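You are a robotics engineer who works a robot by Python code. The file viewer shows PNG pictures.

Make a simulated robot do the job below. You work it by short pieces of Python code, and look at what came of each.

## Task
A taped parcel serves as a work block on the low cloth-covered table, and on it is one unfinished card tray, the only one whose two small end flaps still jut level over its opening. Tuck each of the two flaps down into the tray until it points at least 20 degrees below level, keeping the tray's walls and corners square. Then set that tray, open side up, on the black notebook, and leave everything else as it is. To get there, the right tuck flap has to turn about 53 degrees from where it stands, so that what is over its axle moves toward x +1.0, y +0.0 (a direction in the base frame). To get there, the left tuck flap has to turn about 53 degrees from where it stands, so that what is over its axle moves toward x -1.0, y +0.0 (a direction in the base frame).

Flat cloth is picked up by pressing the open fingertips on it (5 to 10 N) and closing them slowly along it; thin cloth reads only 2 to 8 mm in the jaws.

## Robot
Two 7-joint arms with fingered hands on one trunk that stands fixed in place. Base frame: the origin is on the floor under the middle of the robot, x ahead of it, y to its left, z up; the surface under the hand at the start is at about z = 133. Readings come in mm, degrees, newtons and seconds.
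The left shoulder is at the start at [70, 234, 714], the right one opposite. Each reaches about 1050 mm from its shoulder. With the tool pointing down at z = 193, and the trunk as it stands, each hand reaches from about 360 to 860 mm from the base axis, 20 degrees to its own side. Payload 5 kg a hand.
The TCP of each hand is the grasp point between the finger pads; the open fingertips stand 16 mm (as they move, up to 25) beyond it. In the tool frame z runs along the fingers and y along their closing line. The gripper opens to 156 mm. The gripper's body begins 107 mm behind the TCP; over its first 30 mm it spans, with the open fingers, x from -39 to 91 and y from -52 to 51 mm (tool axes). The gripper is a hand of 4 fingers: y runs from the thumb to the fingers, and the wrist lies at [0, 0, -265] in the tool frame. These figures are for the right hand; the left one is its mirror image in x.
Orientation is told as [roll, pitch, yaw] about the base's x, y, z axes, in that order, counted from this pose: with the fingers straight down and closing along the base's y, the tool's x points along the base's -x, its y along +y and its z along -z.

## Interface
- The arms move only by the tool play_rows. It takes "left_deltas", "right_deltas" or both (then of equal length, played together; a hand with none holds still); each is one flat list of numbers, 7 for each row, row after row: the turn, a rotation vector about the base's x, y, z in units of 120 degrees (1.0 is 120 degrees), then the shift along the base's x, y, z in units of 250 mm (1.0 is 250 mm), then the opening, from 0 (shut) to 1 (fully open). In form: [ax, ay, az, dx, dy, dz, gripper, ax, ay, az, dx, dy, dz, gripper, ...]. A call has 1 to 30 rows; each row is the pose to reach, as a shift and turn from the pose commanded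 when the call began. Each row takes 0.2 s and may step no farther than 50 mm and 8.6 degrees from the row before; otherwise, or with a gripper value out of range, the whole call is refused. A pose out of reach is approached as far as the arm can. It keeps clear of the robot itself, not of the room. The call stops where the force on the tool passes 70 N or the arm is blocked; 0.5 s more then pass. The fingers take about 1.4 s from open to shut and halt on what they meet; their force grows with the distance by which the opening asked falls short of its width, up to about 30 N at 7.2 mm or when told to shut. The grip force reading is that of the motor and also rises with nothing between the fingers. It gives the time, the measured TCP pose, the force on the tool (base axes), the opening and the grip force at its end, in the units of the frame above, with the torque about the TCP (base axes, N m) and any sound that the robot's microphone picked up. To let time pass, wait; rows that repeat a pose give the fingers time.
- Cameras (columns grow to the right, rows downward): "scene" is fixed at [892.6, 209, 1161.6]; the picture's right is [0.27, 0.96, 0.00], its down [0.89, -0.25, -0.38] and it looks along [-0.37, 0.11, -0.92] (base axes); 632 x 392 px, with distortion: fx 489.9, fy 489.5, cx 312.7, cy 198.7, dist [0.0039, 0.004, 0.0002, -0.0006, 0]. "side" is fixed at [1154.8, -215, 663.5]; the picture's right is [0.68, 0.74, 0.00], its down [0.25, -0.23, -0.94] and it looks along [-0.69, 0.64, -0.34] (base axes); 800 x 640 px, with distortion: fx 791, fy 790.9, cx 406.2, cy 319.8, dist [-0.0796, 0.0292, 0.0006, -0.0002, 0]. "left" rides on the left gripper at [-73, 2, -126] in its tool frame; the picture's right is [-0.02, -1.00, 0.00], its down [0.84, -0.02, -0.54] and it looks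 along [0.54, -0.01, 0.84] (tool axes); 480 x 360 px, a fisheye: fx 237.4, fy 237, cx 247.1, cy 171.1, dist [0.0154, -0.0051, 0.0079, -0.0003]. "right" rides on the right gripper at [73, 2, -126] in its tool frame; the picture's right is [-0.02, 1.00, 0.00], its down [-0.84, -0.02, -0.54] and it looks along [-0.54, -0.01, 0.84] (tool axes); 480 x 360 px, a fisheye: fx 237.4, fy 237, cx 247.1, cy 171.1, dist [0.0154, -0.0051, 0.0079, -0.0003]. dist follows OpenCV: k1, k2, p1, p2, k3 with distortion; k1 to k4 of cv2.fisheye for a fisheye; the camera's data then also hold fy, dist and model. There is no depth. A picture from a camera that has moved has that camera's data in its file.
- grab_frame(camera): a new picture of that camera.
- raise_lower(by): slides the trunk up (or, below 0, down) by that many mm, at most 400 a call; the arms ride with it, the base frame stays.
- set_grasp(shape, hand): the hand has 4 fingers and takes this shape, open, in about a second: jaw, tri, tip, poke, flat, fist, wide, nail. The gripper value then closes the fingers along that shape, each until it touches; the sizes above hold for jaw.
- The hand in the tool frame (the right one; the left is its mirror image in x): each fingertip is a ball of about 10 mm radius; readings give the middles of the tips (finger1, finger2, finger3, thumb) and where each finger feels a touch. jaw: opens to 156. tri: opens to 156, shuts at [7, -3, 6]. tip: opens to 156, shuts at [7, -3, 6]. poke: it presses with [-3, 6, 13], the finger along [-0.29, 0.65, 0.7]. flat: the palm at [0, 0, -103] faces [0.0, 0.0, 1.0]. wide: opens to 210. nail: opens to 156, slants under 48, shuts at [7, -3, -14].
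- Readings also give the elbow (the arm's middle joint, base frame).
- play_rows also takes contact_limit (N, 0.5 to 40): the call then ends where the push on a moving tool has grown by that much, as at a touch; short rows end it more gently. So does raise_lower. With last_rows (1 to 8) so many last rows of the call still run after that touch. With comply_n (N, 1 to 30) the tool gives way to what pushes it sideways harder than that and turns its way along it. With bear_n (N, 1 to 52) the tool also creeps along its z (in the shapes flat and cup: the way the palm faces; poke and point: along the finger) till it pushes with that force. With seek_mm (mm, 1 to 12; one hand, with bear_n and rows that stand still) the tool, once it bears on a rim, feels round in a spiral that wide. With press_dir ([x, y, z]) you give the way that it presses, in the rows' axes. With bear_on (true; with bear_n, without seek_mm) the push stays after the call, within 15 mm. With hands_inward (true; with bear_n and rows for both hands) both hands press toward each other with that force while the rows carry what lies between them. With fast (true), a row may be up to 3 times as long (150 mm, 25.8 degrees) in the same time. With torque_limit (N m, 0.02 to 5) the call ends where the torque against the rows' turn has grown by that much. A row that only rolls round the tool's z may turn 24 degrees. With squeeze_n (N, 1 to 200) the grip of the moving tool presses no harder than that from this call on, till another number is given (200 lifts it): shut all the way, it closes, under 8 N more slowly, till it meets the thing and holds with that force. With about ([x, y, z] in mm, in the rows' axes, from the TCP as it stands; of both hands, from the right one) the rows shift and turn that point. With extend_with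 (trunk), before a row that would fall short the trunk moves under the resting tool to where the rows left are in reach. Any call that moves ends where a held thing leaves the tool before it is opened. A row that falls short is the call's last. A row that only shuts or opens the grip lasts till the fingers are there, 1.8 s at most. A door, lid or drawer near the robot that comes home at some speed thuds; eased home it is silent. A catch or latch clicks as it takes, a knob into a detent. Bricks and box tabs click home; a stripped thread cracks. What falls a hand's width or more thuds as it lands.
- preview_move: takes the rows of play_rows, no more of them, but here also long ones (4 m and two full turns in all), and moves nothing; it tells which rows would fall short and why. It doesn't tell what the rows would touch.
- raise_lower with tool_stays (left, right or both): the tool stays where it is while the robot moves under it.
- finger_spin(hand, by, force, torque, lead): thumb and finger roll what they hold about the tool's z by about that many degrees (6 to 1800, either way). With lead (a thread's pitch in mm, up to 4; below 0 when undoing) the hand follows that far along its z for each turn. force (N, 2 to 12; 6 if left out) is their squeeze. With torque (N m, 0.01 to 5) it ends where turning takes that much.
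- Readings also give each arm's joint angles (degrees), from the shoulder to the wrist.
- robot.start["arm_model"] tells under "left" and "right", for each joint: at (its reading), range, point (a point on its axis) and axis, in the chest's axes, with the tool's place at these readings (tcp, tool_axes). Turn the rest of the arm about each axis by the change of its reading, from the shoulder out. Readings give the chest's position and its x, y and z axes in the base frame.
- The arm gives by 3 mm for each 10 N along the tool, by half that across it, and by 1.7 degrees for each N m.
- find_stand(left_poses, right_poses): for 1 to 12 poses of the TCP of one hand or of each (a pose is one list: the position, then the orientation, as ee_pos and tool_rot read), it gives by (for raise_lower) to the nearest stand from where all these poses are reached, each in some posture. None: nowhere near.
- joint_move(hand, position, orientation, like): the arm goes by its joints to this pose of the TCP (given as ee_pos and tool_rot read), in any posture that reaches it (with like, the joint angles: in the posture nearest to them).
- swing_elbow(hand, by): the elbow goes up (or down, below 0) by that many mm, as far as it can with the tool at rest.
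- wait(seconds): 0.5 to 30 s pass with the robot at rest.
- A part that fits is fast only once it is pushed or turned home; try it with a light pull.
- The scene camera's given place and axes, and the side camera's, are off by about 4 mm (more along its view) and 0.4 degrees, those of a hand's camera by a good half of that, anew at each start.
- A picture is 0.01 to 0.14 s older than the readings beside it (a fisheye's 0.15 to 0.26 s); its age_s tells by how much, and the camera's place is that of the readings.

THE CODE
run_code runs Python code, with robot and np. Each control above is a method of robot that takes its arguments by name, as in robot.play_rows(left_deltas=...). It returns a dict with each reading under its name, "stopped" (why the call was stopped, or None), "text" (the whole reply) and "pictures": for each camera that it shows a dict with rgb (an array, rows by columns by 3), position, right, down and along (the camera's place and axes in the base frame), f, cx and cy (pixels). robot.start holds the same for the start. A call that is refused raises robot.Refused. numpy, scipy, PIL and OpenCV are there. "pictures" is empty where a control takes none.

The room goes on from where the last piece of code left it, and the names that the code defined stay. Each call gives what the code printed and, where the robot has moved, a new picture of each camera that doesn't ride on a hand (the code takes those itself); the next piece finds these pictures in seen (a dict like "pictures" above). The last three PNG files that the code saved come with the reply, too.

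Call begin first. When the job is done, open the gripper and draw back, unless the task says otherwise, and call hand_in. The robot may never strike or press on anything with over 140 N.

Request:
begin()

```text
The code runs in /workdir/runs/start0.
clock: 0.0
left_ee_pos: [469.1, 609.4, 493.9]
left_tool_rot: [0.0, 0.0, 0.0]
left_ft_force: [0.2, 0.1, -0.2]
left_torque: [0.01, -0.01, -0.03]
left_grip_width: 155.9
left_gripper_force: 0.1
left_shape: jaw
left_fingertips: [[-21.7, 87.7, 6.6], [22.3, 87.7, 5.3], [22.1, -88.4, 5.6], [-21.8, -87.8, 5.7]]
left_joint angles: [22.5, 111.7, -34.9, 91.8, -70.1, 79.1, -100.7]
left_elbow: [52.2, 567.6, 824.9]
right_ee_pos: [528.3, 78.9, 488.2]
right_tool_rot: [0.0, 0.0, -0.1]
right_ft_force: [-0.3, -0.7, 0.8]
right_torque: [-0.02, 0.02, 0.04]
right_grip_width: 156.0
right_gripper_force: 0.0
right_shape: jaw
right_fingertips: [[21.5, 87.1, 5.9], [-22.0, 87.1, 5.6], [-21.6, -86.7, 6.4], [21.5, -86.8, 6.1]]
right_joint angles: [73.3, 18.5, -70.3, 109.3, 79.1, -108.3, -3.8]
right_elbow: [402.1, -313.6, 624.7]
trunk travel left (down, up): [-100.0, 840.0]
chest position: [0.7, 0.3, 714.5]
chest axes: [[1.0, 0.0, -0.0001], [0.0, 1.0, -0.0003], [0.0001, 0.0003, 1.0]]
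at 0 s; pictures: scene, side
```

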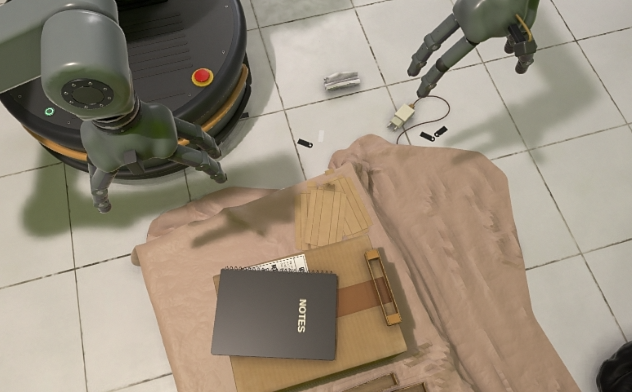

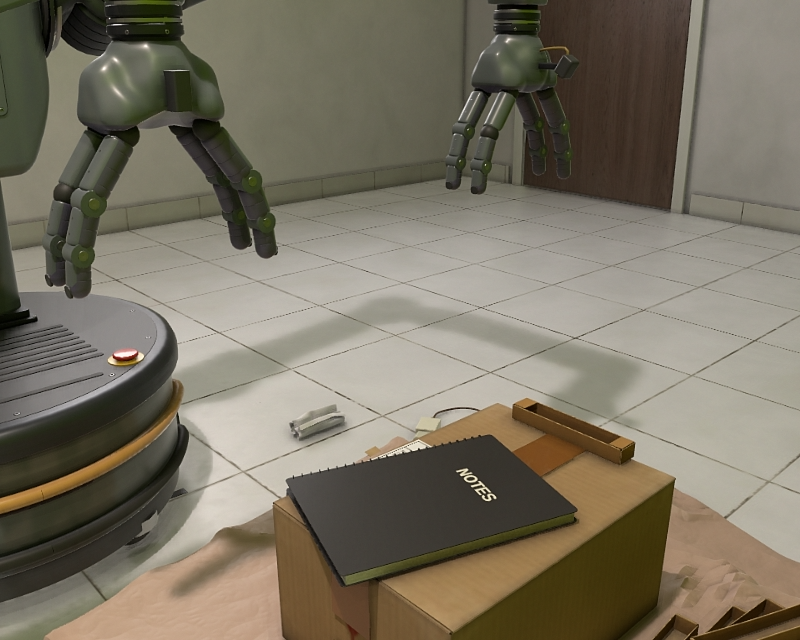

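```python
import cv2, json
from PIL import Image
print(robot.start.keys())
for k,v in robot.start['pictures'].items():
    print(k,{a:(b if a!='rgb' else b.shape) for a,b in v.items()})
print(robot.start['arm_model'])
def crop(rgb,box,s,name):
    x0,y0,x1,y1=box
    im=cv2.resize(rgb[y0:y1,x0:x1],None,fx=s,fy=s,interpolation=cv2.INTER_CUBIC)
    Image.fromarray(im).save(name)
P=robot.start['pictures']
crop(P['scene']['rgb'],(330,230,440,340),8,'a.png')
crop(P['side']['rgb'],(490,380,660,480),6,'b.png')
```

```text
dict_keys(['stopped', 'text', 'clock', 'left_ee_pos', 'left_tool_rot', 'left_ft_force', 'left_torque', 'left_grip_width', 'left_gripper_force', 'left_shape', 'left_fingertips', 'left_joint angles', 'left_elbow', 'right_ee_pos', 'right_tool_rot', 'right_ft_force', 'right_torque', 'right_grip_width', 'right_gripper_force', 'right_shape', 'right_fingertips', 'right_joint angles', 'right_elbow', 'trunk travel left (down, up)', 'chest position', 'chest axes', 'pictures', 'arm_model'])
scene {'position': array([ 892.6,  209. , 1161.6]), 'right': array([0.2737, 0.9618, 0.    ]), 'down': array([ 0.8878, -0.2526, -0.3847]), 'along': array([-0.37  ,  0.1053, -0.923 ]), 'f': 489.9, 'cx': 312.7, 'cy': 198.7, 'fy': 489.5, 'dist': array([ 0.0039,  0.004 ,  0.0002, -0.0006,  0.    ]), 'model': 'radial', 'age_s': 0.027, 'rgb': (392, 632, 3)}
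right {'position': array([455.2,  81.2, 613.6]), 'right': array([ 2.320e-02,  9.997e-01, -1.000e-04]), 'down': array([ 0.8383, -0.0194,  0.5448]), 'along': array([ 0.5447, -0.0128, -0.8385]), 'f': 237.4, 'cx': 247.1, 'cy': 171.1, 'fy': 237.0, 'dist': array([ 0.0154, -0.0051,  0.0079, -0.0003]), 'model': 'fisheye', 'age_s': 0.2, 'rgb': (360, 480, 3)}
left {'position': array([541.6, 610.2, 619.5]), 'right': array([ 0.0253, -0.9997,  0.0015]), 'down': array([-0.8387, -0.0204,  0.5442]), 'along': array([-0.5439, -0.0151, -0.839 ]), 'f': 237.4, 'cx': 247.1, 'cy': 171.1, 'fy': 237.0, 'dist': array([ 0.0154, -0.0051,  0.0079, -0.0003]), 'model': 'fisheye', 'age_s': 0.194, 'rgb': (360, 480, 3)}
side {'position': array([1154.8, -215. ,  663.5]), 'right': array([0.6762, 0.7368, 0.    ]), 'down': array([ 0.2491, -0.2286, -0.9411]), 'along': array([-0.6934,  0.6363, -0.3381]), 'f': 791.0, 'cx': 406.2, 'cy': 319.8, 'fy': 790.9, 'dist': array([-0.0796,  0.0292,  0.0006, -0.0002,  0.    ]), 'model': 'radial', 'age_s': 0.039, 'rgb': (640, 800, 3)}
{'left': {'at': [22.48, 111.65, -34.93, 91.8, -70.05, 79.11, -100.68], 'range': [[-66.0, 170.0], [-23.0, 147.0], [-147.0, 147.0], [2.0, 144.0], [-164.0, 164.0], [-115.0, 115.0], [-172.0, 172.0]], 'point': [[69.9, 156.8, 0.1], [69.9, 233.4, 0.1], [55.0, 331.4, 36.1], [51.9, 566.9, 114.2], [178.7, 622.2, 99.7], [468.6, 607.9, 45.4], [468.6, 607.9, -9.6]], 'axis': [[0.0, -1.0, -0.0003], [0.924, -0.0001, 0.3824], [0.1411, -0.9294, -0.3412], [-0.2376, 0.3028, -0.923], [-0.965, -0.182, 0.1887], [-0.1852, 0.9827, 0.0004], [-0.0001, -0.0004, 1.0]], 'slides': [False, False, False, False, False, False, False], 'tcp': [468.7, 608.0, -219.2], 'tool_axes': [[-1.0, 0.0001, -0.0001], [0.0001, 1.0, 0.0004], [0.0001, 0.0004, -1.0]]}, 'right': {'at': [73.32, 18.54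, -70.26, 109.27, 79.15, -108.31, -3.82], 'range': [[-66.0, 170.0], [-23.0, 147.0], [-147.0, 147.0], [2.0, 144.0], [-164.0, 164.0], [-115.0, 115.0], [-172.0, 172.0]], 'point': [[69.9, -157.2, 0.0], [69.9, -233.8, 0.0], [165.7, -267.3, -28.7], [401.7, -316.2, -87.8], [442.4, -188.2, -51.1], [528.0, 79.5, 39.2], [528.0, 79.5, -15.8]], 'axis': [[0.0, -1.0, -0.0003], [-0.287, 0.0002, -0.9579], [0.9082, -0.3178, -0.2722], [0.1673, -0.3205, 0.9324], [0.0624, 0.9472, 0.3144], [0.9978, -0.0658, 0.0003], [0.0004, 0.0001, -1.0]], 'slides': [False, False, False, False, False, False, False], 'tcp': [528.1, 79.5, -225.4], 'tool_axes': [[-1.0, -0.0008, -0.0004], [-0.0008, 1.0, 0.0001], [0.0004, 0.0001, -1.0]]}}
at 0 s; pictures: a.png, b.png
```

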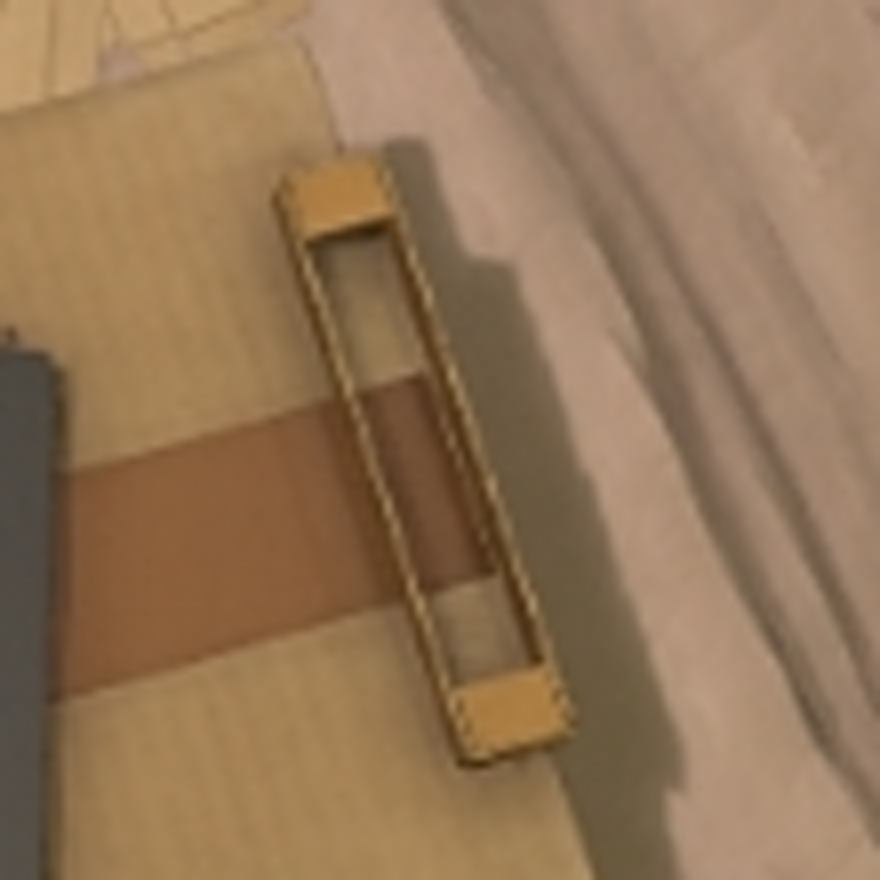

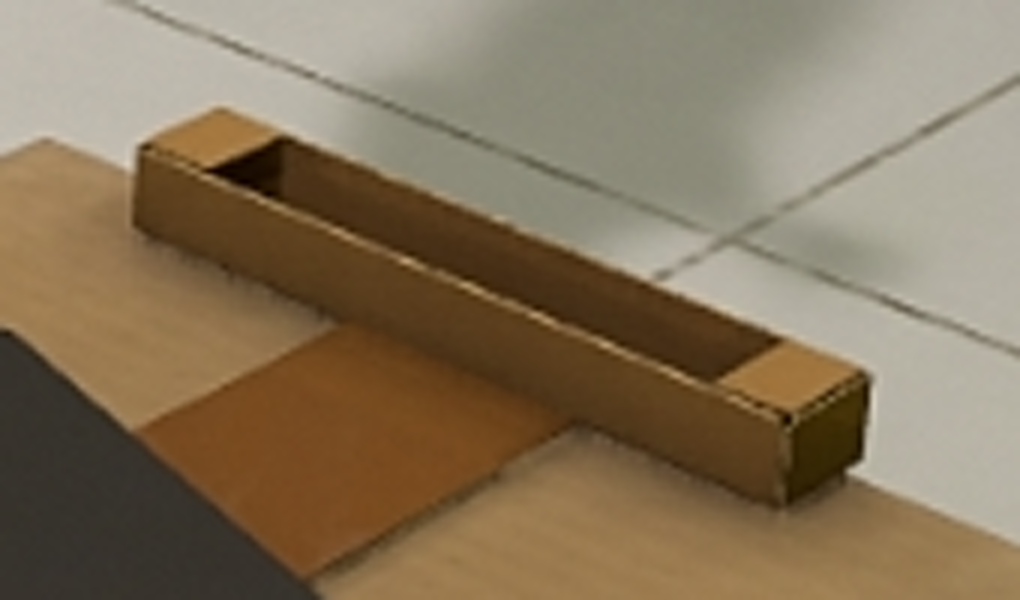

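```python
def ray(c,u,v):
    K=np.array([[c['f'],0,c['cx']],[0,c['fy'],c['cy']],[0,0,1.]])
    p=np.array([[[u,v]]],float)
    if c['model']=='fisheye': n=cv2.fisheye.undistortPoints(p,K,np.array(c['dist'],float))[0,0]
    else: n=cv2.undistortPoints(p,K,np.array(c['dist'],float))[0,0]
    d=n[0]*np.array(c['right'])+n[1]*np.array(c['down'])+np.array(c['along'])
    return np.array(c['position'],float),d/np.linalg.norm(d)
def proj(c,X):
    X=np.atleast_2d(np.array(X,float))-np.array(c['position'])
    R=np.array([c['right'],c['down'],c['along']])
    Y=X@R.T
    K=np.array([[c['f'],0,c['cx']],[0,c['fy'],c['cy']],[0,0,1.]])
    if c['model']=='fisheye': p,_=cv2.fisheye.projectPoints(Y[:,None,:].copy(),np.zeros(3),np.zeros(3),K,np.array(c['dist'],float))
    else: p,_=cv2.projectPoints(Y[:,None,:].copy(),np.zeros(3),np.zeros(3),K,np.array(c['dist'],float))
    return p[:,0,:]
def tri(obs):
    A=np.zeros((3,3));b=np.zeros(3);rs=[]
    for c,u,v in obs:
        o,d=ray(c,u,v);M=np.eye(3)-np.outer(d,d);A+=M;b+=M@o;rs.append((o,M))
    X=np.linalg.solve(A,b)
    return X.round(1),[round(float(np.linalg.norm(M@(X-o))),1) for o,M in rs]
def onz(c,u,v,z):
    o,d=ray(c,u,v);return (o+d*(z-o[2])/d[2]).round(1)
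def cp(box,s,u,v): return (box[0]+(u+.5)/s-.5, box[1]+(v+.5)/s-.5)
A=lambda u,v:(P['scene'],)+cp((330,230),8,u,v)
B=lambda u,v:(P['side'],)+cp((490,380),6,u,v)
for n,a,b in [('near -y',(280,178),(140,148)),('near +y',(380,153),(222,107)),('far -y',(472,760),(787,415)),('far +y',(574,732),(870,374)),('flap near -y',(305,243),(210,168)),('flap near +y',(395,218),(282,138)),('flap far -y',(452,688),(718,381)),('flap far +y',(545,662),(782,341)),('parcel corner',(298,35),(48,138))]:
    print(n,tri([A(*a),B(*b)]))
for n,a,b in [('nb1',(221,269),(287,480)),('nb2',(337,275),(492,435)),('nb3',(335,360),(577,510)),('nb4',(211,354),(343,577)),('parcel',(407,349),(675,478))]:
    print(n,tri([(P['scene'],)+a,(P['side'],)+b]))
Image.fromarray(np.hstack([P['left']['rgb'],P['right']['rgb']])).save('c.png')
```

```text
near -y (array([676.9, 371.1, 301.2]), [3.1, 3.1])
near +y (array([677.1, 394.4, 301.5]), [2.4, 2.4])
far -y (array([810.9, 369.1, 303.1]), [2.2, 2.2])
far +y (array([811.2, 392.5, 301.8]), [2.2, 2.2])
flap near -y (array([693. , 371.1, 303. ]), [2.7, 2.7])
flap near +y (array([692.3, 392.6, 301.3]), [2.2, 2.2])
flap far -y (array([796.1, 370.6, 302.9]), [3.1, 3.1])
flap far +y (array([795.5, 391.5, 301.9]), [2.2, 2.2])
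parcel corner (array([640.6, 389.2, 284.4]), [3.1, 3.1])
nb1 (array([635.8, 113.9, 297.4]), [3.8, 3.8])
nb2 (array([702.8, 310.4, 297. ]), [2.4, 2.4])
nb3 (array([839.8, 263.8, 297.4]), [1.0, 1.0])
nb4 (array([774.8,  67.4, 297.7]), [3.3, 3.3])
parcel (array([857.3, 390. , 283.4]), [2.8, 2.8])
at 0 s; pictures: c.png
```

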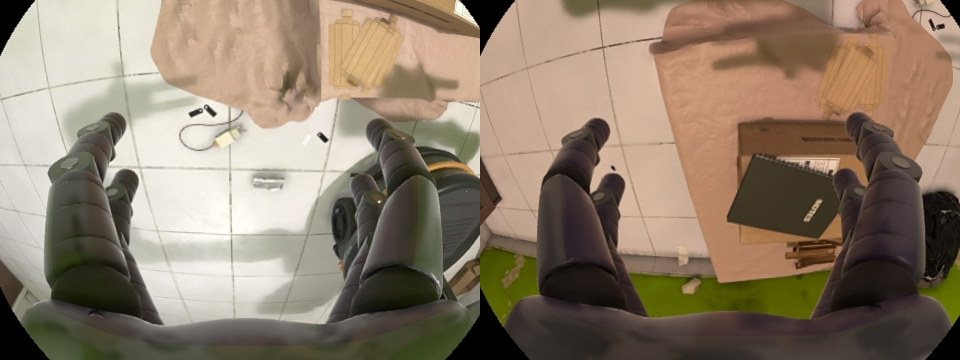

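```python
from scipy.spatial.transform import Rotation as Rot
R0=np.diag([-1.,1,-1])
def Rm(rpy): return Rot.from_euler('xyz',rpy,degrees=True).as_matrix()@R0
def rpy_of(R): return Rot.from_matrix(R@R0.T).as_euler('xyz',degrees=True)
S=dict(robot.start)
G={'left':1.0,'right':1.0}
def upd(r):
    for k,v in r.items():
        if k not in('pictures',): S[k]=v
    return r
def show(h='left',extra=()):
    print('t',S['clock'],'stop',S['stopped'],'pos',S[h+'_ee_pos'],'rot',S[h+'_tool_rot'],'F',S[h+'_ft_force'],'w',S[h+'_grip_width'],'gf',S[h+'_gripper_force'],*[ (e,S.get(h+'_'+e)) for e in extra])
def rows_to(h,pos=None,rpy=None,g=None,step=30,astep=7,n=None,hold=0):
    p0=np.array(S[h+'_ee_pos'],float);Ra=Rm(S[h+'_tool_rot'])
    d=np.zeros(3) if pos is None else np.array(pos,float)-p0
    rv=np.zeros(3) if rpy is None else Rot.from_matrix(Rm(rpy)@Ra.T).as_rotvec(degrees=True)
    if g is None: g=G[h]
    if n is None: n=int(max(1,np.ceil(np.linalg.norm(d)/step),np.ceil(np.linalg.norm(rv)/astep)))
    rows=[]
    for i in list(range(1,n+1))+[n]*hold:
        rows+=list(rv*i/n/120)+list(d*i/n/250)+[g]
    return [float(x) for x in rows],g
def move(h,pos=None,rpy=None,g=None,step=30,astep=7,n=None,hold=0,**kw):
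    rows,g=rows_to(h,pos,rpy,g,step,astep,n,hold)
    G[h]=g
    return upd(robot.play_rows(**{h+'_deltas':rows},**kw))
def rel(h,d=(0,0,0),g=None,n=1,hold=0,rv=(0,0,0),**kw):
    if g is None:g=G[h]
    G[h]=g
    rows=[]
    for i in list(range(1,n+1))+[n]*hold:
        rows+=list(np.array(rv)*i/n/120)+list(np.array(d)*i/n/250)+[g]
    return upd(robot.play_rows(**{h+'_deltas':[float(x) for x in rows]},**kw))
def grab(c):
    r=robot.grab_frame(camera=c); return r['pictures'][c]
def tips(h='left'):
    return np.array(S[h+'_ee_pos'])+np.array(S[h+'_fingertips'])@Rm(S[h+'_tool_rot']).T
ims=[];ims2=[]
for sh,g in [('poke',1.0),('poke',0.0),('tip',0.65),('nail',0.0)]:
    r=upd(robot.set_grasp(shape=sh,hand='left'));G['left']=1.0
    print(sh,S['left_fingertips'],S['left_grip_width'])
    if g<1:
        r=rel('left',g=g,hold=1)
        print(' g',g,S['left_fingertips'],S['left_grip_width'])
    ims.append(cv2.resize(grab('side')['rgb'][0:220,420:600],None,fx=2.5,fy=2.5,interpolation=cv2.INTER_CUBIC))
    ims2.append(grab('left')['rgb'])
print(r['text'])
Image.fromarray(np.hstack(ims)).save('a.png')
Image.fromarray(np.vstack([np.hstack(ims2[:2]),np.hstack(ims2[2:])])).save('b.png')
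```

```text
poke [[-22.7, 10.7, -37.5], [22.2, 11.0, -34.4], [22.3, -11.3, -34.5], [-0.7, 1.2, 7.6]] 0.1
poke [[-22.0, 12.7, -40.0], [22.3, 13.5, -39.0], [21.2, -12.3, -38.8], [-0.1, 0.3, 6.6]] 0.1
 g 0.0 [[-22.0, 12.7, -40.0], [22.3, 13.5, -39.0], [21.2, -12.3, -38.8], [-0.1, 0.3, 6.6]] 0.1
tip [[-21.3, 81.0, 8.2], [22.3, 82.3, 7.9], [22.4, -82.3, 8.4], [-20.1, -84.6, 8.7]] 151.9
 g 0.65 [[-22.4, 60.0, 7.0], [21.9, 60.0, 6.3], [21.7, -60.5, 7.2], [-22.2, -59.5, 7.1]] 100.4
nail [[-22.0, 88.1, 5.7], [22.4, 86.9, 6.1], [22.2, -87.1, 5.6], [-21.5, -88.3, 5.8]] 151.4
 g 0.0 [[-22.2, 7.1, -13.8], [22.5, 7.8, -13.1], [22.4, -8.0, -12.4], [-22.4, -11.7, -12.7]] 0.1
clock: 12.2
left_ee_pos: [469.1, 609.4, 493.8]
left_tool_rot: [0.0, 0.0, 0.0]
left_ft_force: [-0.7, 0.6, -0.2]
left_mean force: [0.01, 0.0, -0.05]
left_torque: [-0.01, -0.02, -0.03]
left_grip_width: 0.1
left_gripper_force: 0.0
left_shape: nail
left_fingertips: [[-22.2, 7.1, -13.8], [22.5, 7.8, -13.1], [22.4, -8.0, -12.4], [-22.4, -11.7, -12.7]]
left_joint angles: [22.5, 111.7, -34.9, 91.8, -70.1, 79.1, -100.7]
left_elbow: [52.2, 567.6, 824.9]
right_ee_pos: [528.3, 78.9, 488.2]
right_tool_rot: [0.0, 0.0, -0.1]
right_ft_force: [0.1, -0.5, 0.3]
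right_mean force: [-0.05, 0.04, -0.04]
right_torque: [0.03, 0.01, 0.0]
right_grip_width: 156.0
right_gripper_force: 0.1
right_shape: jaw
right_fingertips: [[21.5, 87.1, 5.9], [-22.0, 87.1, 5.6], [-21.6, -86.7, 6.4], [21.5, -86.8, 6.1]]
right_joint angles: [73.3, 18.5, -70.3, 109.3, 79.1, -108.3, -3.8]
right_elbow: [402.1, -313.6, 624.7]
left joints allow a turn about the tool's z of: [70.0, -290.0]
trunk travel left (down, up): [-100.0, 840.0]
chest position: [0.7, 0.3, 714.5]
chest axes: [[1.0, 0.0, -0.0001], [0.0, 1.0, -0.0003], [0.0001, 0.0003, 1.0]]
at 12 s; pictures: scene, side, a.png, b.png
```

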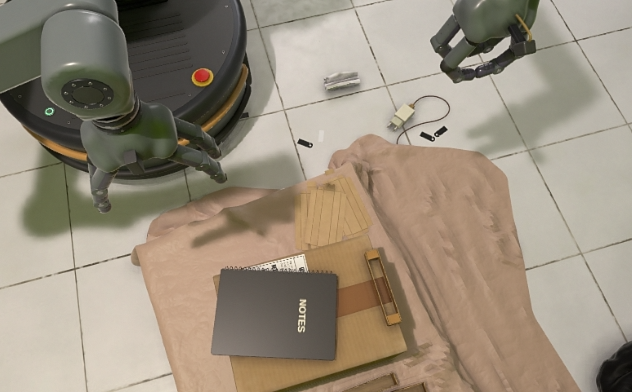

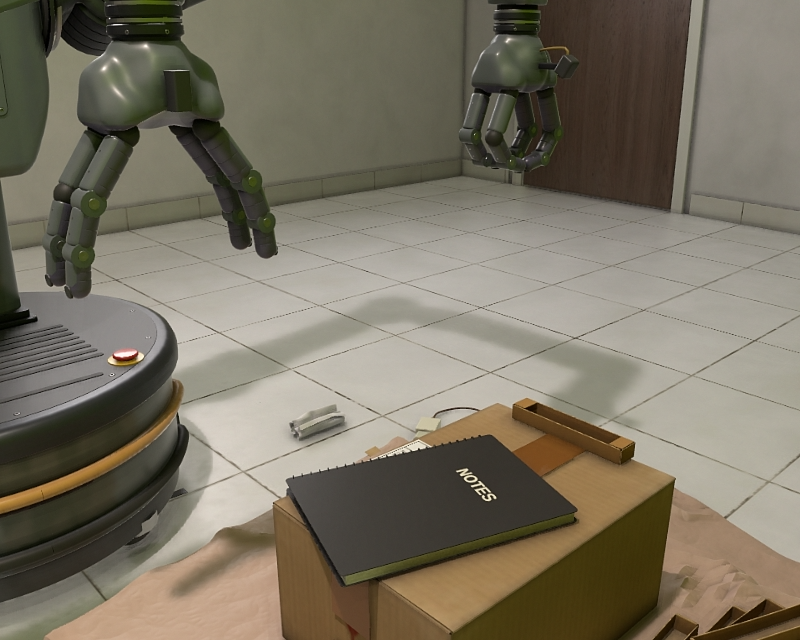

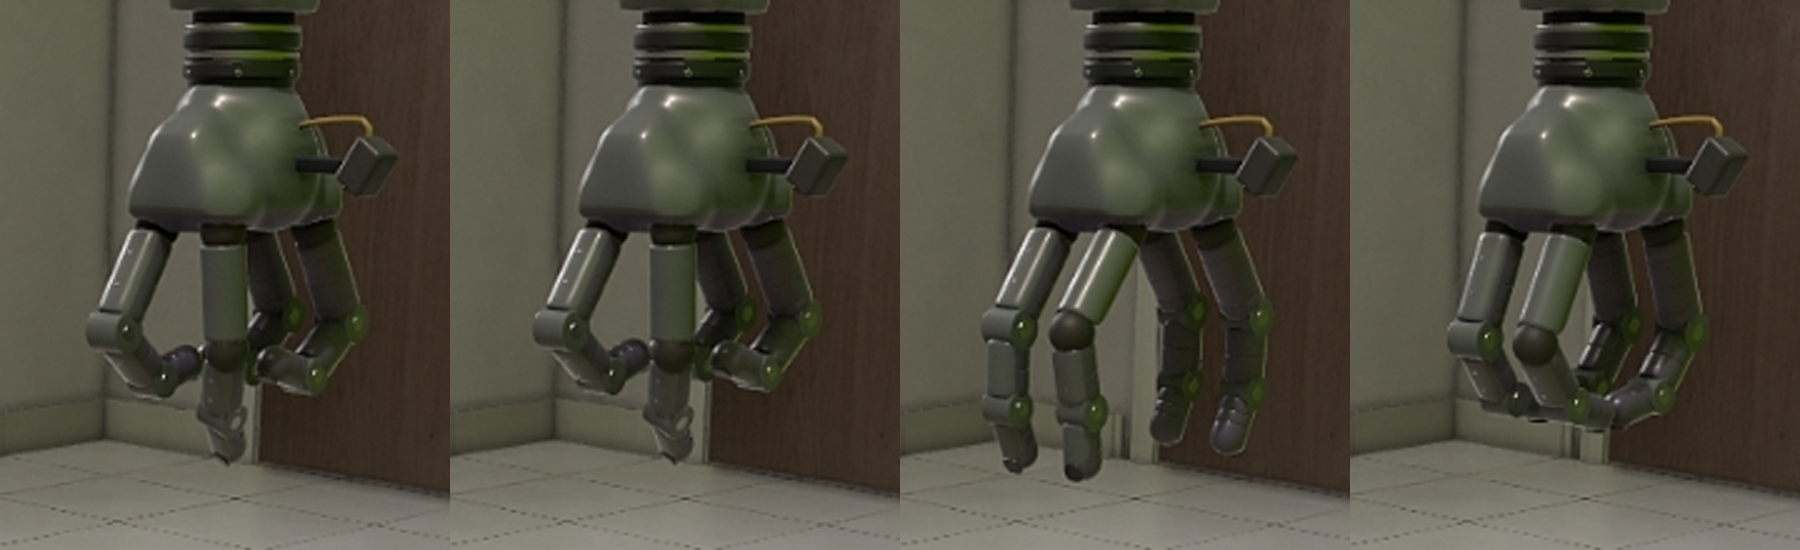

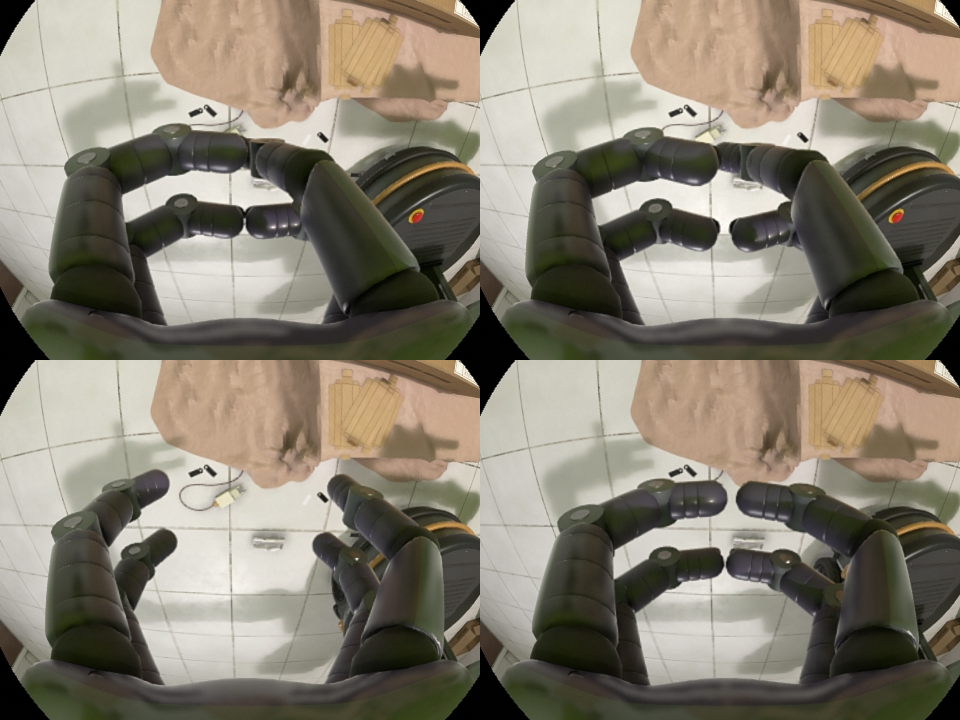

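```python
upd(robot.set_grasp(shape='jaw',hand='left'));G['left']=1.0
rows,_=rows_to('left',(744,382,420),(0,0,90))
print(robot.preview_move(left_deltas=rows)['text'])
r=move('left',(744,382,420),(0,0,90));show(extra=('joint angles','elbow'))
V=[]
c=grab('left');V.append(c)
Image.fromarray(cv2.resize(c['rgb'],None,fx=3,fy=3,interpolation=cv2.INTER_CUBIC)).save('a.png')
```

```text
every row is in reach
left fingertips at the last pose, as now bent (base frame): [[658.0, 403.0, 415.0], [656.0, 359.0, 414.0], [831.0, 359.0, 414.0], [828.0, 403.0, 414.0]]
t 16.7 stop None pos [744.3, 379.8, 419.8] rot [0.4, -0.2, 90.2] F [0.1, 0.0, 0.7] w 155.9 gf 0.1 ('joint angles', [-61.4, 145.8, 23.2, 58.7, -40.3, 67.1, -0.6]) ('elbow', [344.4, 420.6, 829.0])
at 17 s; pictures: scene, side, a.png
```

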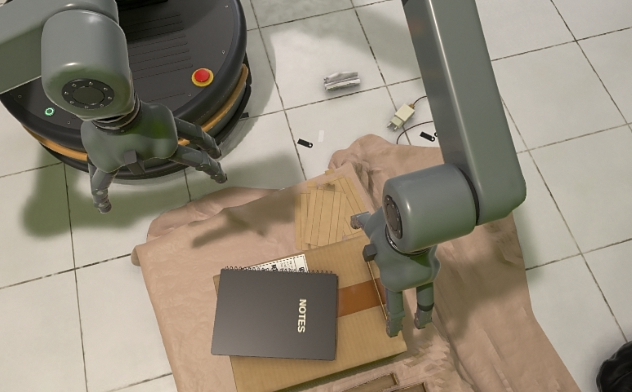

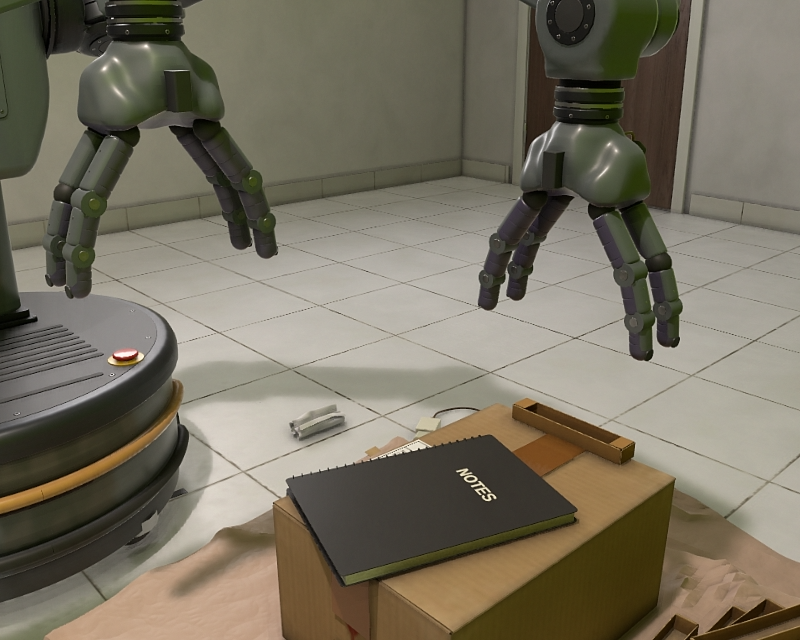

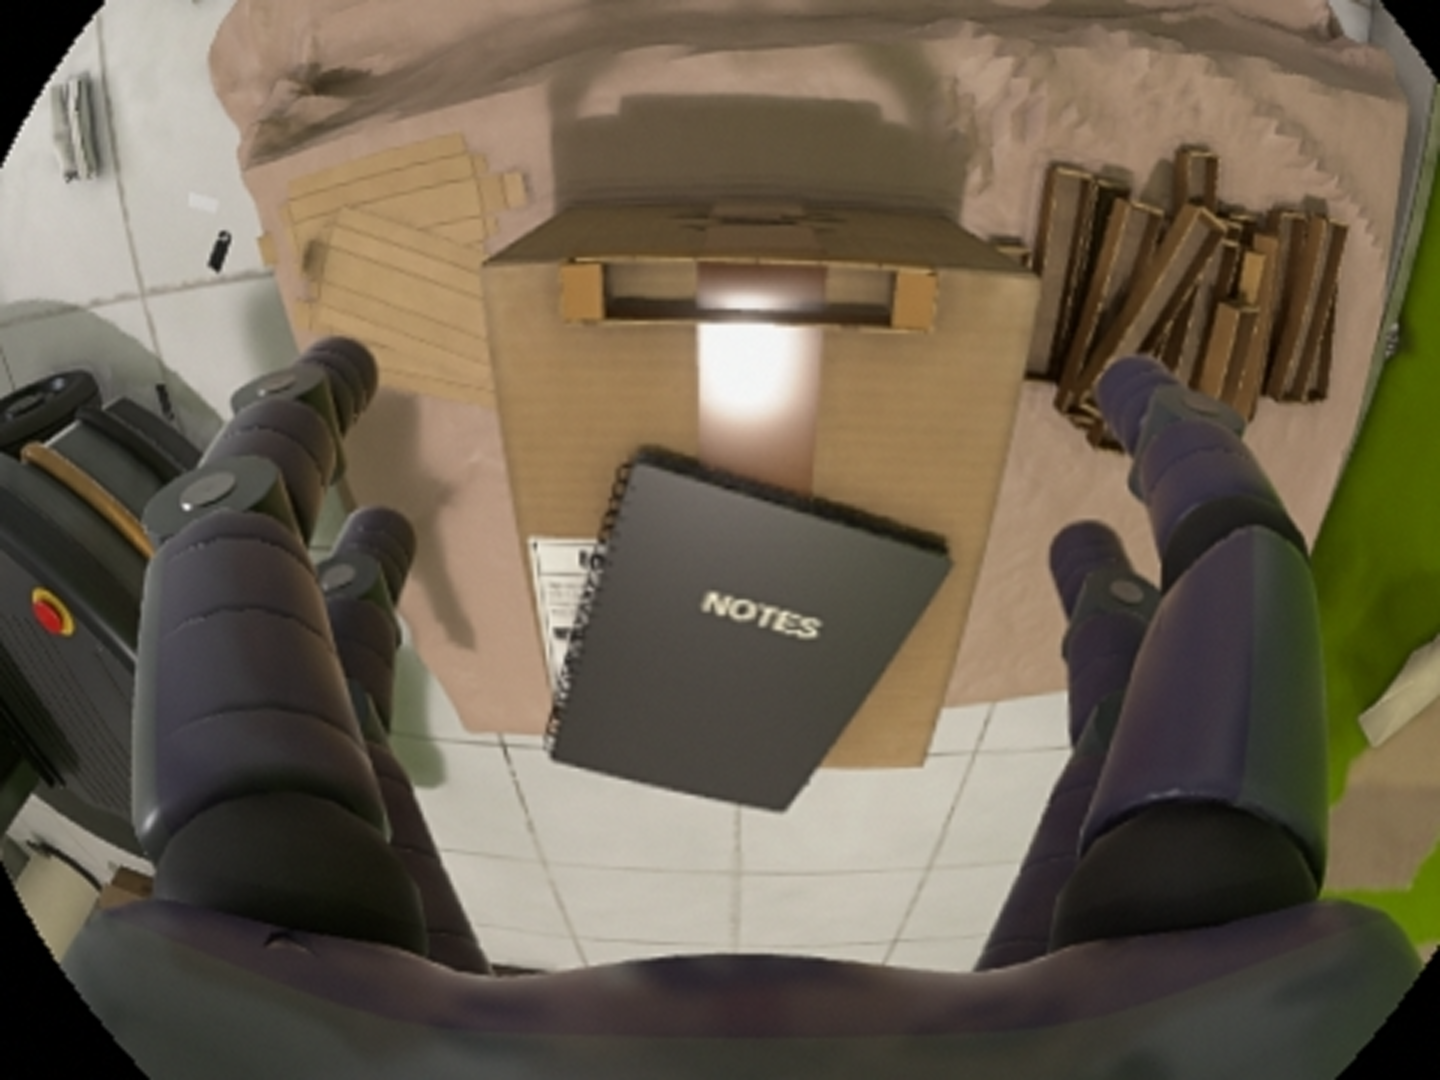

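```python
r=upd(robot.swing_elbow(hand='left',by=-90));show(extra=('joint angles','elbow'))
r=move('left',(744,350,345),(0,0,90),step=20,hold=1);show(extra=('joint angles','elbow'))
c=grab('left');V.append(c)
crop(c['rgb'],(120,20,380,160),6,'a.png')
r=move('left',(744,400,345),(0,0,90),step=20,hold=1);show(extra=('joint angles','elbow'))
c=grab('left');V.append(c)
crop(c['rgb'],(120,70,380,210),6,'b.png')
```

```text
t 17.5 stop None pos [743.7, 380.2, 419.2] rot [0.0, 0.0, 90.1] F [0.4, -0.2, -0.2] w 155.9 gf 0.0 ('joint angles', [-65.6, 141.1, 34.6, 57.8, -51.0, 70.2, 2.5]) ('elbow', [342.3, 439.4, 807.9])
t 18.8 stop None pos [742.2, 357.0, 362.8] rot [-0.3, 0.1, 90.2] F [-0.7, 0.6, -0.1] w 155.9 gf 0.2 ('joint angles', [-67.0, 146.4, 25.6, 59.7, -42.2, 61.5, 2.1]) ('elbow', [357.4, 417.1, 804.3])
t 19.8 stop None pos [740.0, 378.5, 354.0] rot [-0.3, 0.1, 90.2] F [0.6, 0.0, -0.3] w 155.9 gf 0.1 ('joint angles', [-66.9, 146.6, 21.6, 58.9, -38.2, 60.1, -1.4]) ('elbow', [357.6, 417.6, 803.0])
at 20 s; pictures: scene, side, a.png, b.png
```

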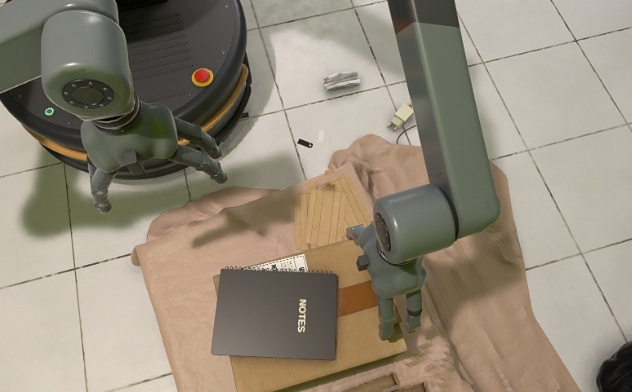

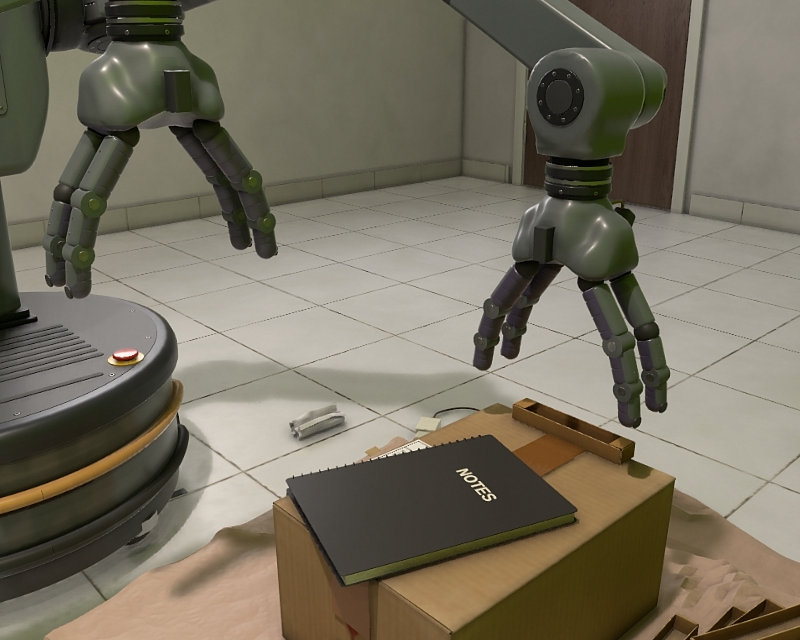

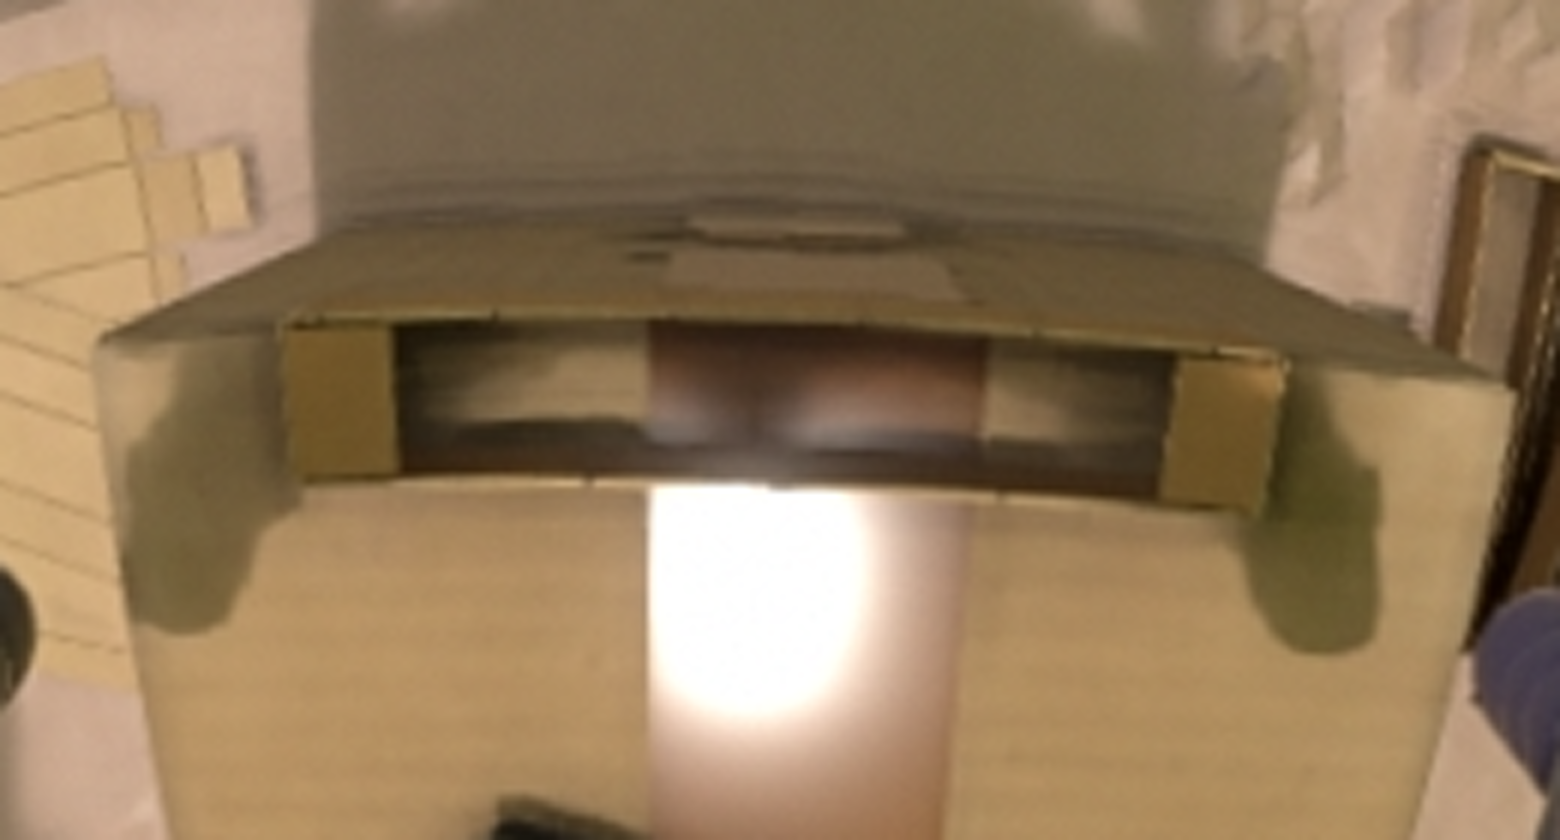

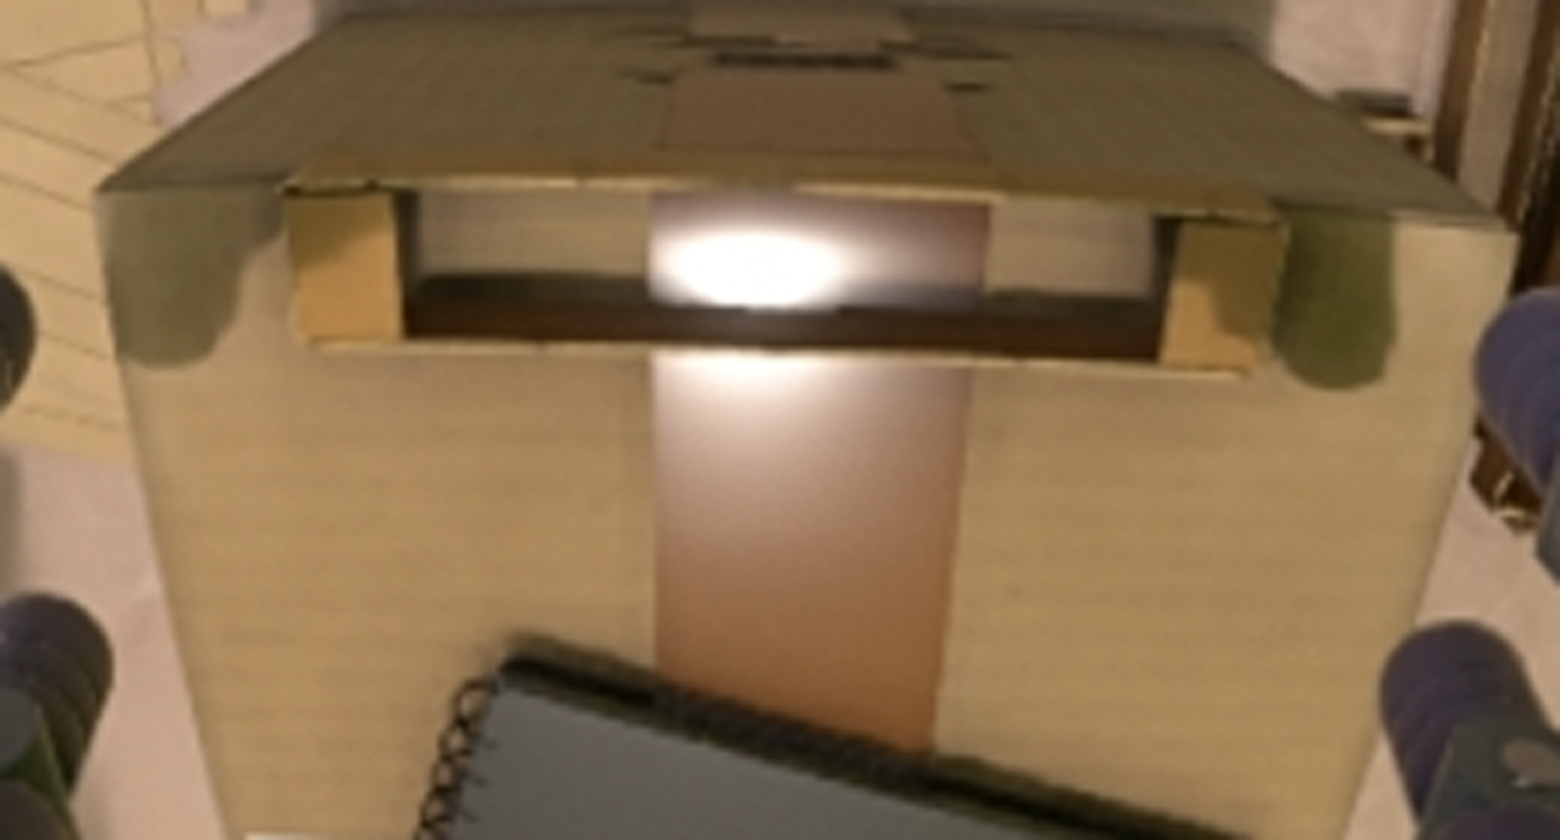

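```python
from scipy.optimize import least_squares
AM=robot.start['arm_model']
def fk(h,q,ret_all=False):
    m=AM[h];R=np.eye(3);t=np.zeros(3);pts=[]
    for i in range(7):
        a=np.array(m['axis'][i]);a/=np.linalg.norm(a);p=np.array(m['point'][i])
        pts.append(R@p+t)
        Ri=Rot.from_rotvec(a*np.radians(q[i]-m['at'][i])).as_matrix()
        t=t+R@(p-Ri@p);R=R@Ri
    c=np.array(S['chest position'])
    T=R@np.array(m['tcp'])+t+c;Rt=R@np.array(m['tool_axes']).T
    return (T,Rt,np.array(pts)+c) if ret_all else (T,Rt)
print(fk('left',S['left_joint angles']),S['left_ee_pos'])
def ik(h,pos,rpy,q0,w=0.02):
    rg=np.array(AM[h]['range']);mid=rg.mean(1);half=(rg[:,1]-rg[:,0])/2
    def f(q):
        T,R=fk(h,q)
        return np.r_[T-pos,Rot.from_matrix(R@Rm(rpy).T).as_rotvec(degrees=True)*3,((q-mid)/half)**3*w*10]
    s=least_squares(f,np.clip(q0,rg[:,0]+1,rg[:,1]-1),bounds=(rg[:,0],rg[:,1]))
    return s.x,np.linalg.norm(s.fun[:6]),np.min(np.minimum(s.x-rg[:,0],rg[:,1]-s.x))
rng=np.random.default_rng(0)
for yaw in (90,0,-90):
  seen_=[]
  for k in range(12):
    rg=np.array(AM['left']['range']);q,e,mg=ik('left',np.array([744,375,330]),(0,0,yaw),rng.uniform(rg[:,0],rg[:,1]))
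    if e<1 and not any(np.abs(q-s).max()<8 for s in seen_):
        seen_.append(q);print(yaw,q.round(0),round(mg),fk('left',q,True)[2][3].round(0))
r=move('left',(740,380,430),(0,0,90));show(extra=('joint angles','elbow'))
```

```text
(array([739.8603629 , 377.89345769, 353.77747067]), array([[ 0.00140012, -0.99999073,  0.00409278],
       [-0.99999626, -0.0014097 , -0.00234734],
       [ 0.00235305, -0.00408949, -0.99998895]])) [740.0, 378.5, 354.0]
90 [ 80.  45. -91.  52. -91.  80.   7.] 35 [336. 461. 670.]
90 [  79.   48.  -89.   74.   85.  -81. -154.] 18 [326. 471. 665.]
0 [ 80.  46. -91.  52. -91.  80. -83.] 35 [336. 461. 670.]
0 [ 76.  47. -85.  74.  83. -82. 116.] 33 [325. 470. 656.]
0 [  44.   11.   -5.   65.   12. -109.   90.] 6 [334. 298. 490.]
-90 [  46.   24.   -5.   59. -159.  105.  172.] 0 [324. 373. 514.]
-90 [ 77.  48. -86.  74.  83. -82.  26.] 33 [325. 470. 658.]
t 20.8 stop None pos [740.7, 381.6, 428.6] rot [-0.4, 0.0, 89.5] F [0.1, 0.3, 0.2] w 155.9 gf 0.2 ('joint angles', [-60.1, 144.6, 23.8, 60.4, -41.6, 66.9, -0.6]) ('elbow', [339.9, 426.4, 835.1])
at 21 s; pictures: scene, side
```

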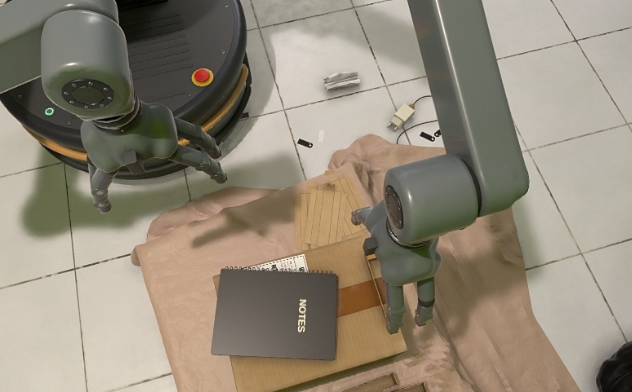

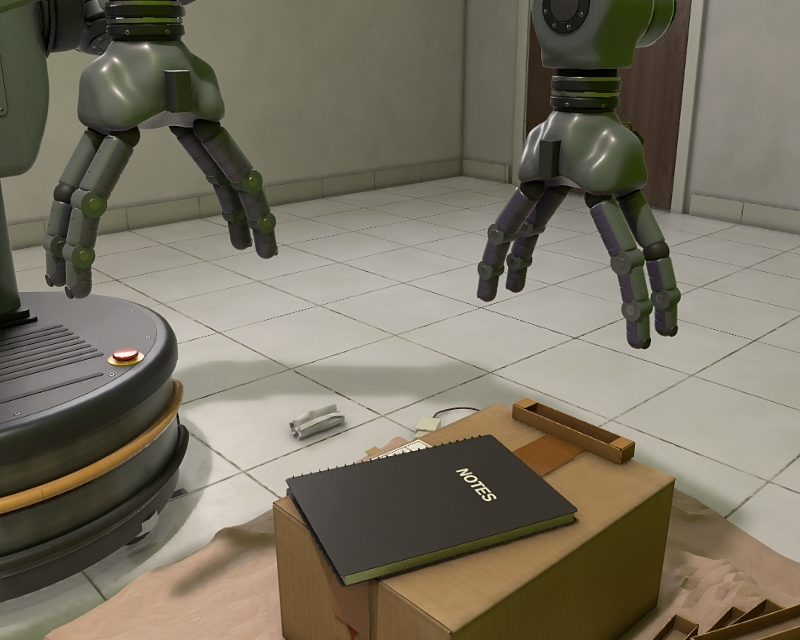

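```python
r=move('left',(560,580,510),(0,0,60));show(extra=('joint angles','elbow'))
q,e,mg=ik('left',np.array([660,480,490]),(0,0,90),np.array([80,45,-91,52,-91,80,7.]));print(q,e,mg)
r=upd(robot.joint_move(hand='left',position=[660,480,490],orientation=[0,0,90],like=[float(x) for x in q]));show(extra=('joint angles','elbow'))
```

```text
t 23.3 stop None pos [560.5, 578.8, 512.6] rot [0.0, 0.1, 59.9] F [0.0, 0.0, 0.8] w 155.9 gf 0.1 ('joint angles', [-17.5, 111.6, 4.9, 79.8, -67.0, 81.0, -37.7]) ('elbow', [141.7, 558.2, 828.1])
[ 97.26200552  66.17832421 -94.85899579  70.08346276 -87.84003889
  92.68164242   3.83219334] 0.00011960465544461657 22.318357578608016
t 30.2 stop None pos [661.4, 480.2, 490.8] rot [-0.1, 0.1, 89.9] F [1.5, 0.5, 0.3] w 155.9 gf 0.0 ('joint angles', [90.3, 66.2, -86.4, 69.9, -91.2, 93.6, 3.6]) ('elbow', [243.8, 541.0, 728.7])
at 30 s; pictures: scene, side
```

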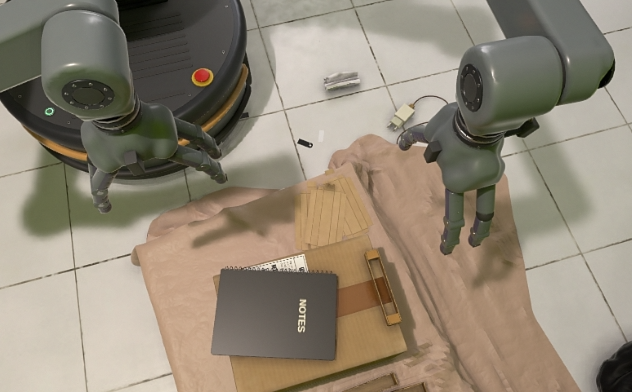

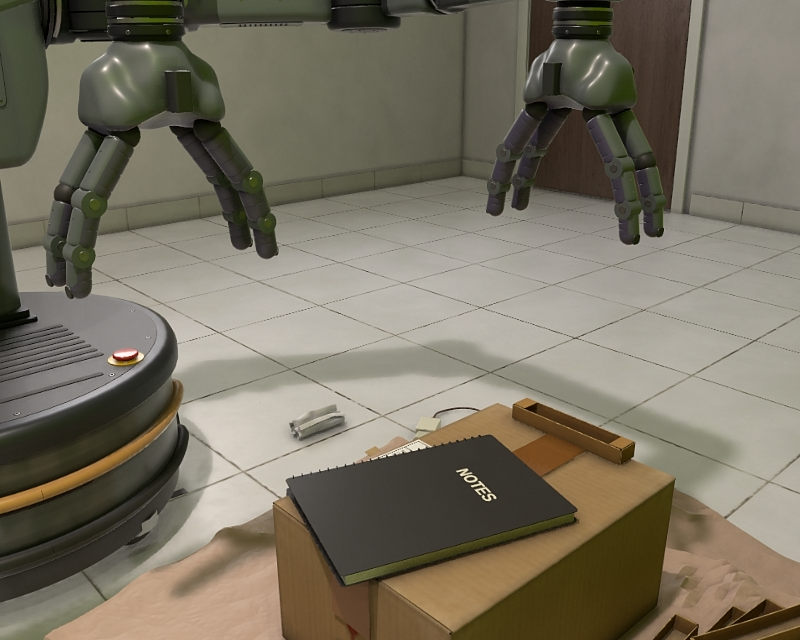

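```python
V=[];VP=[]
def snap():
    robot.wait(seconds=0.5)
    c=grab('left');V.append(c);VP.append((np.array(S['left_ee_pos']),Rm(S['left_tool_rot'])));return c
r=move('left',(744,400,400),(0,0,90));
for p,yaw in [((744,400,335),90),((744,345,335),90),((744,382,340),0),((690,382,335),0)]:
    r=move('left',p,(0,0,yaw),step=20,hold=1);show(extra=('joint angles',))
    snap()
tr=np.array([[677,371,302],[677,394,302],[811,369,302],[811,392,302]])
def autocrop(c,s=6,m=18,pts=None):
    uv=proj(c,tr if pts is None else pts);x0,y0=np.maximum(np.floor(uv.min(0))-m,0).astype(int);x1,y1=(np.ceil(uv.max(0))+m).astype(int)
    return cv2.resize(c['rgb'][y0:y1,x0:x1],None,fx=s,fy=s,interpolation=cv2.INTER_CUBIC),(x0,y0)
def stack(ims,axis):
    o=1-axis;m=max(i.shape[o] for i in ims)
    return np.concatenate([np.pad(i,[(0,m-i.shape[0]) if o==0 else (0,0),(0,m-i.shape[1]) if o==1 else (0,0),(0,0)]) for i in ims],axis)
cs=[autocrop(c) for c in V];print([(b,i.shape) for i,b in cs])
Image.fromarray(stack([cs[0][0],cs[1][0]],0)).save('a.png')
Image.fromarray(stack([cs[2][0],cs[3][0]],1)).save('b.png')
```

```text
t 32.8 stop None pos [744.8, 399.0, 335.0] rot [0.1, 0.0, 90.0] F [0.0, -0.3, -0.1] w 155.9 gf 0.1 ('joint angles', [78.4, 46.1, -87.9, 50.1, -92.1, 80.0, 4.0])
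t 34.3 stop None pos [743.0, 346.2, 334.5] rot [-0.2, -0.1, 90.0] F [-0.7, -0.4, 0.1] w 155.9 gf 0.0 ('joint angles', [78.6, 44.1, -88.1, 54.3, -93.3, 80.2, 10.3])
t 37.7 stop None pos [744.4, 380.3, 340.5] rot [0.0, 0.0, -0.2] F [0.3, -0.5, 0.6] w 155.9 gf 0.0 ('joint angles', [79.9, 45.6, -89.7, 51.8, -91.3, 80.2, -83.9])
t 39.3 stop None pos [691.2, 384.4, 335.4] rot [-0.1, -0.1, 0.0] F [0.4, -0.1, 0.5] w 155.9 gf 0.0 ('joint angles', [78.7, 55.4, -89.9, 67.3, -92.4, 79.0, -77.9])
[((np.int64(139), np.int64(125)), (402, 1260, 3)), ((np.int64(135), np.int64(56)), (450, 1380, 3)), ((np.int64(212), np.int64(25)), (1182, 444, 3)), ((np.int64(216), np.int64(0)), (1044, 480, 3))]
at 40 s; pictures: scene, side, a.png, b.png
```

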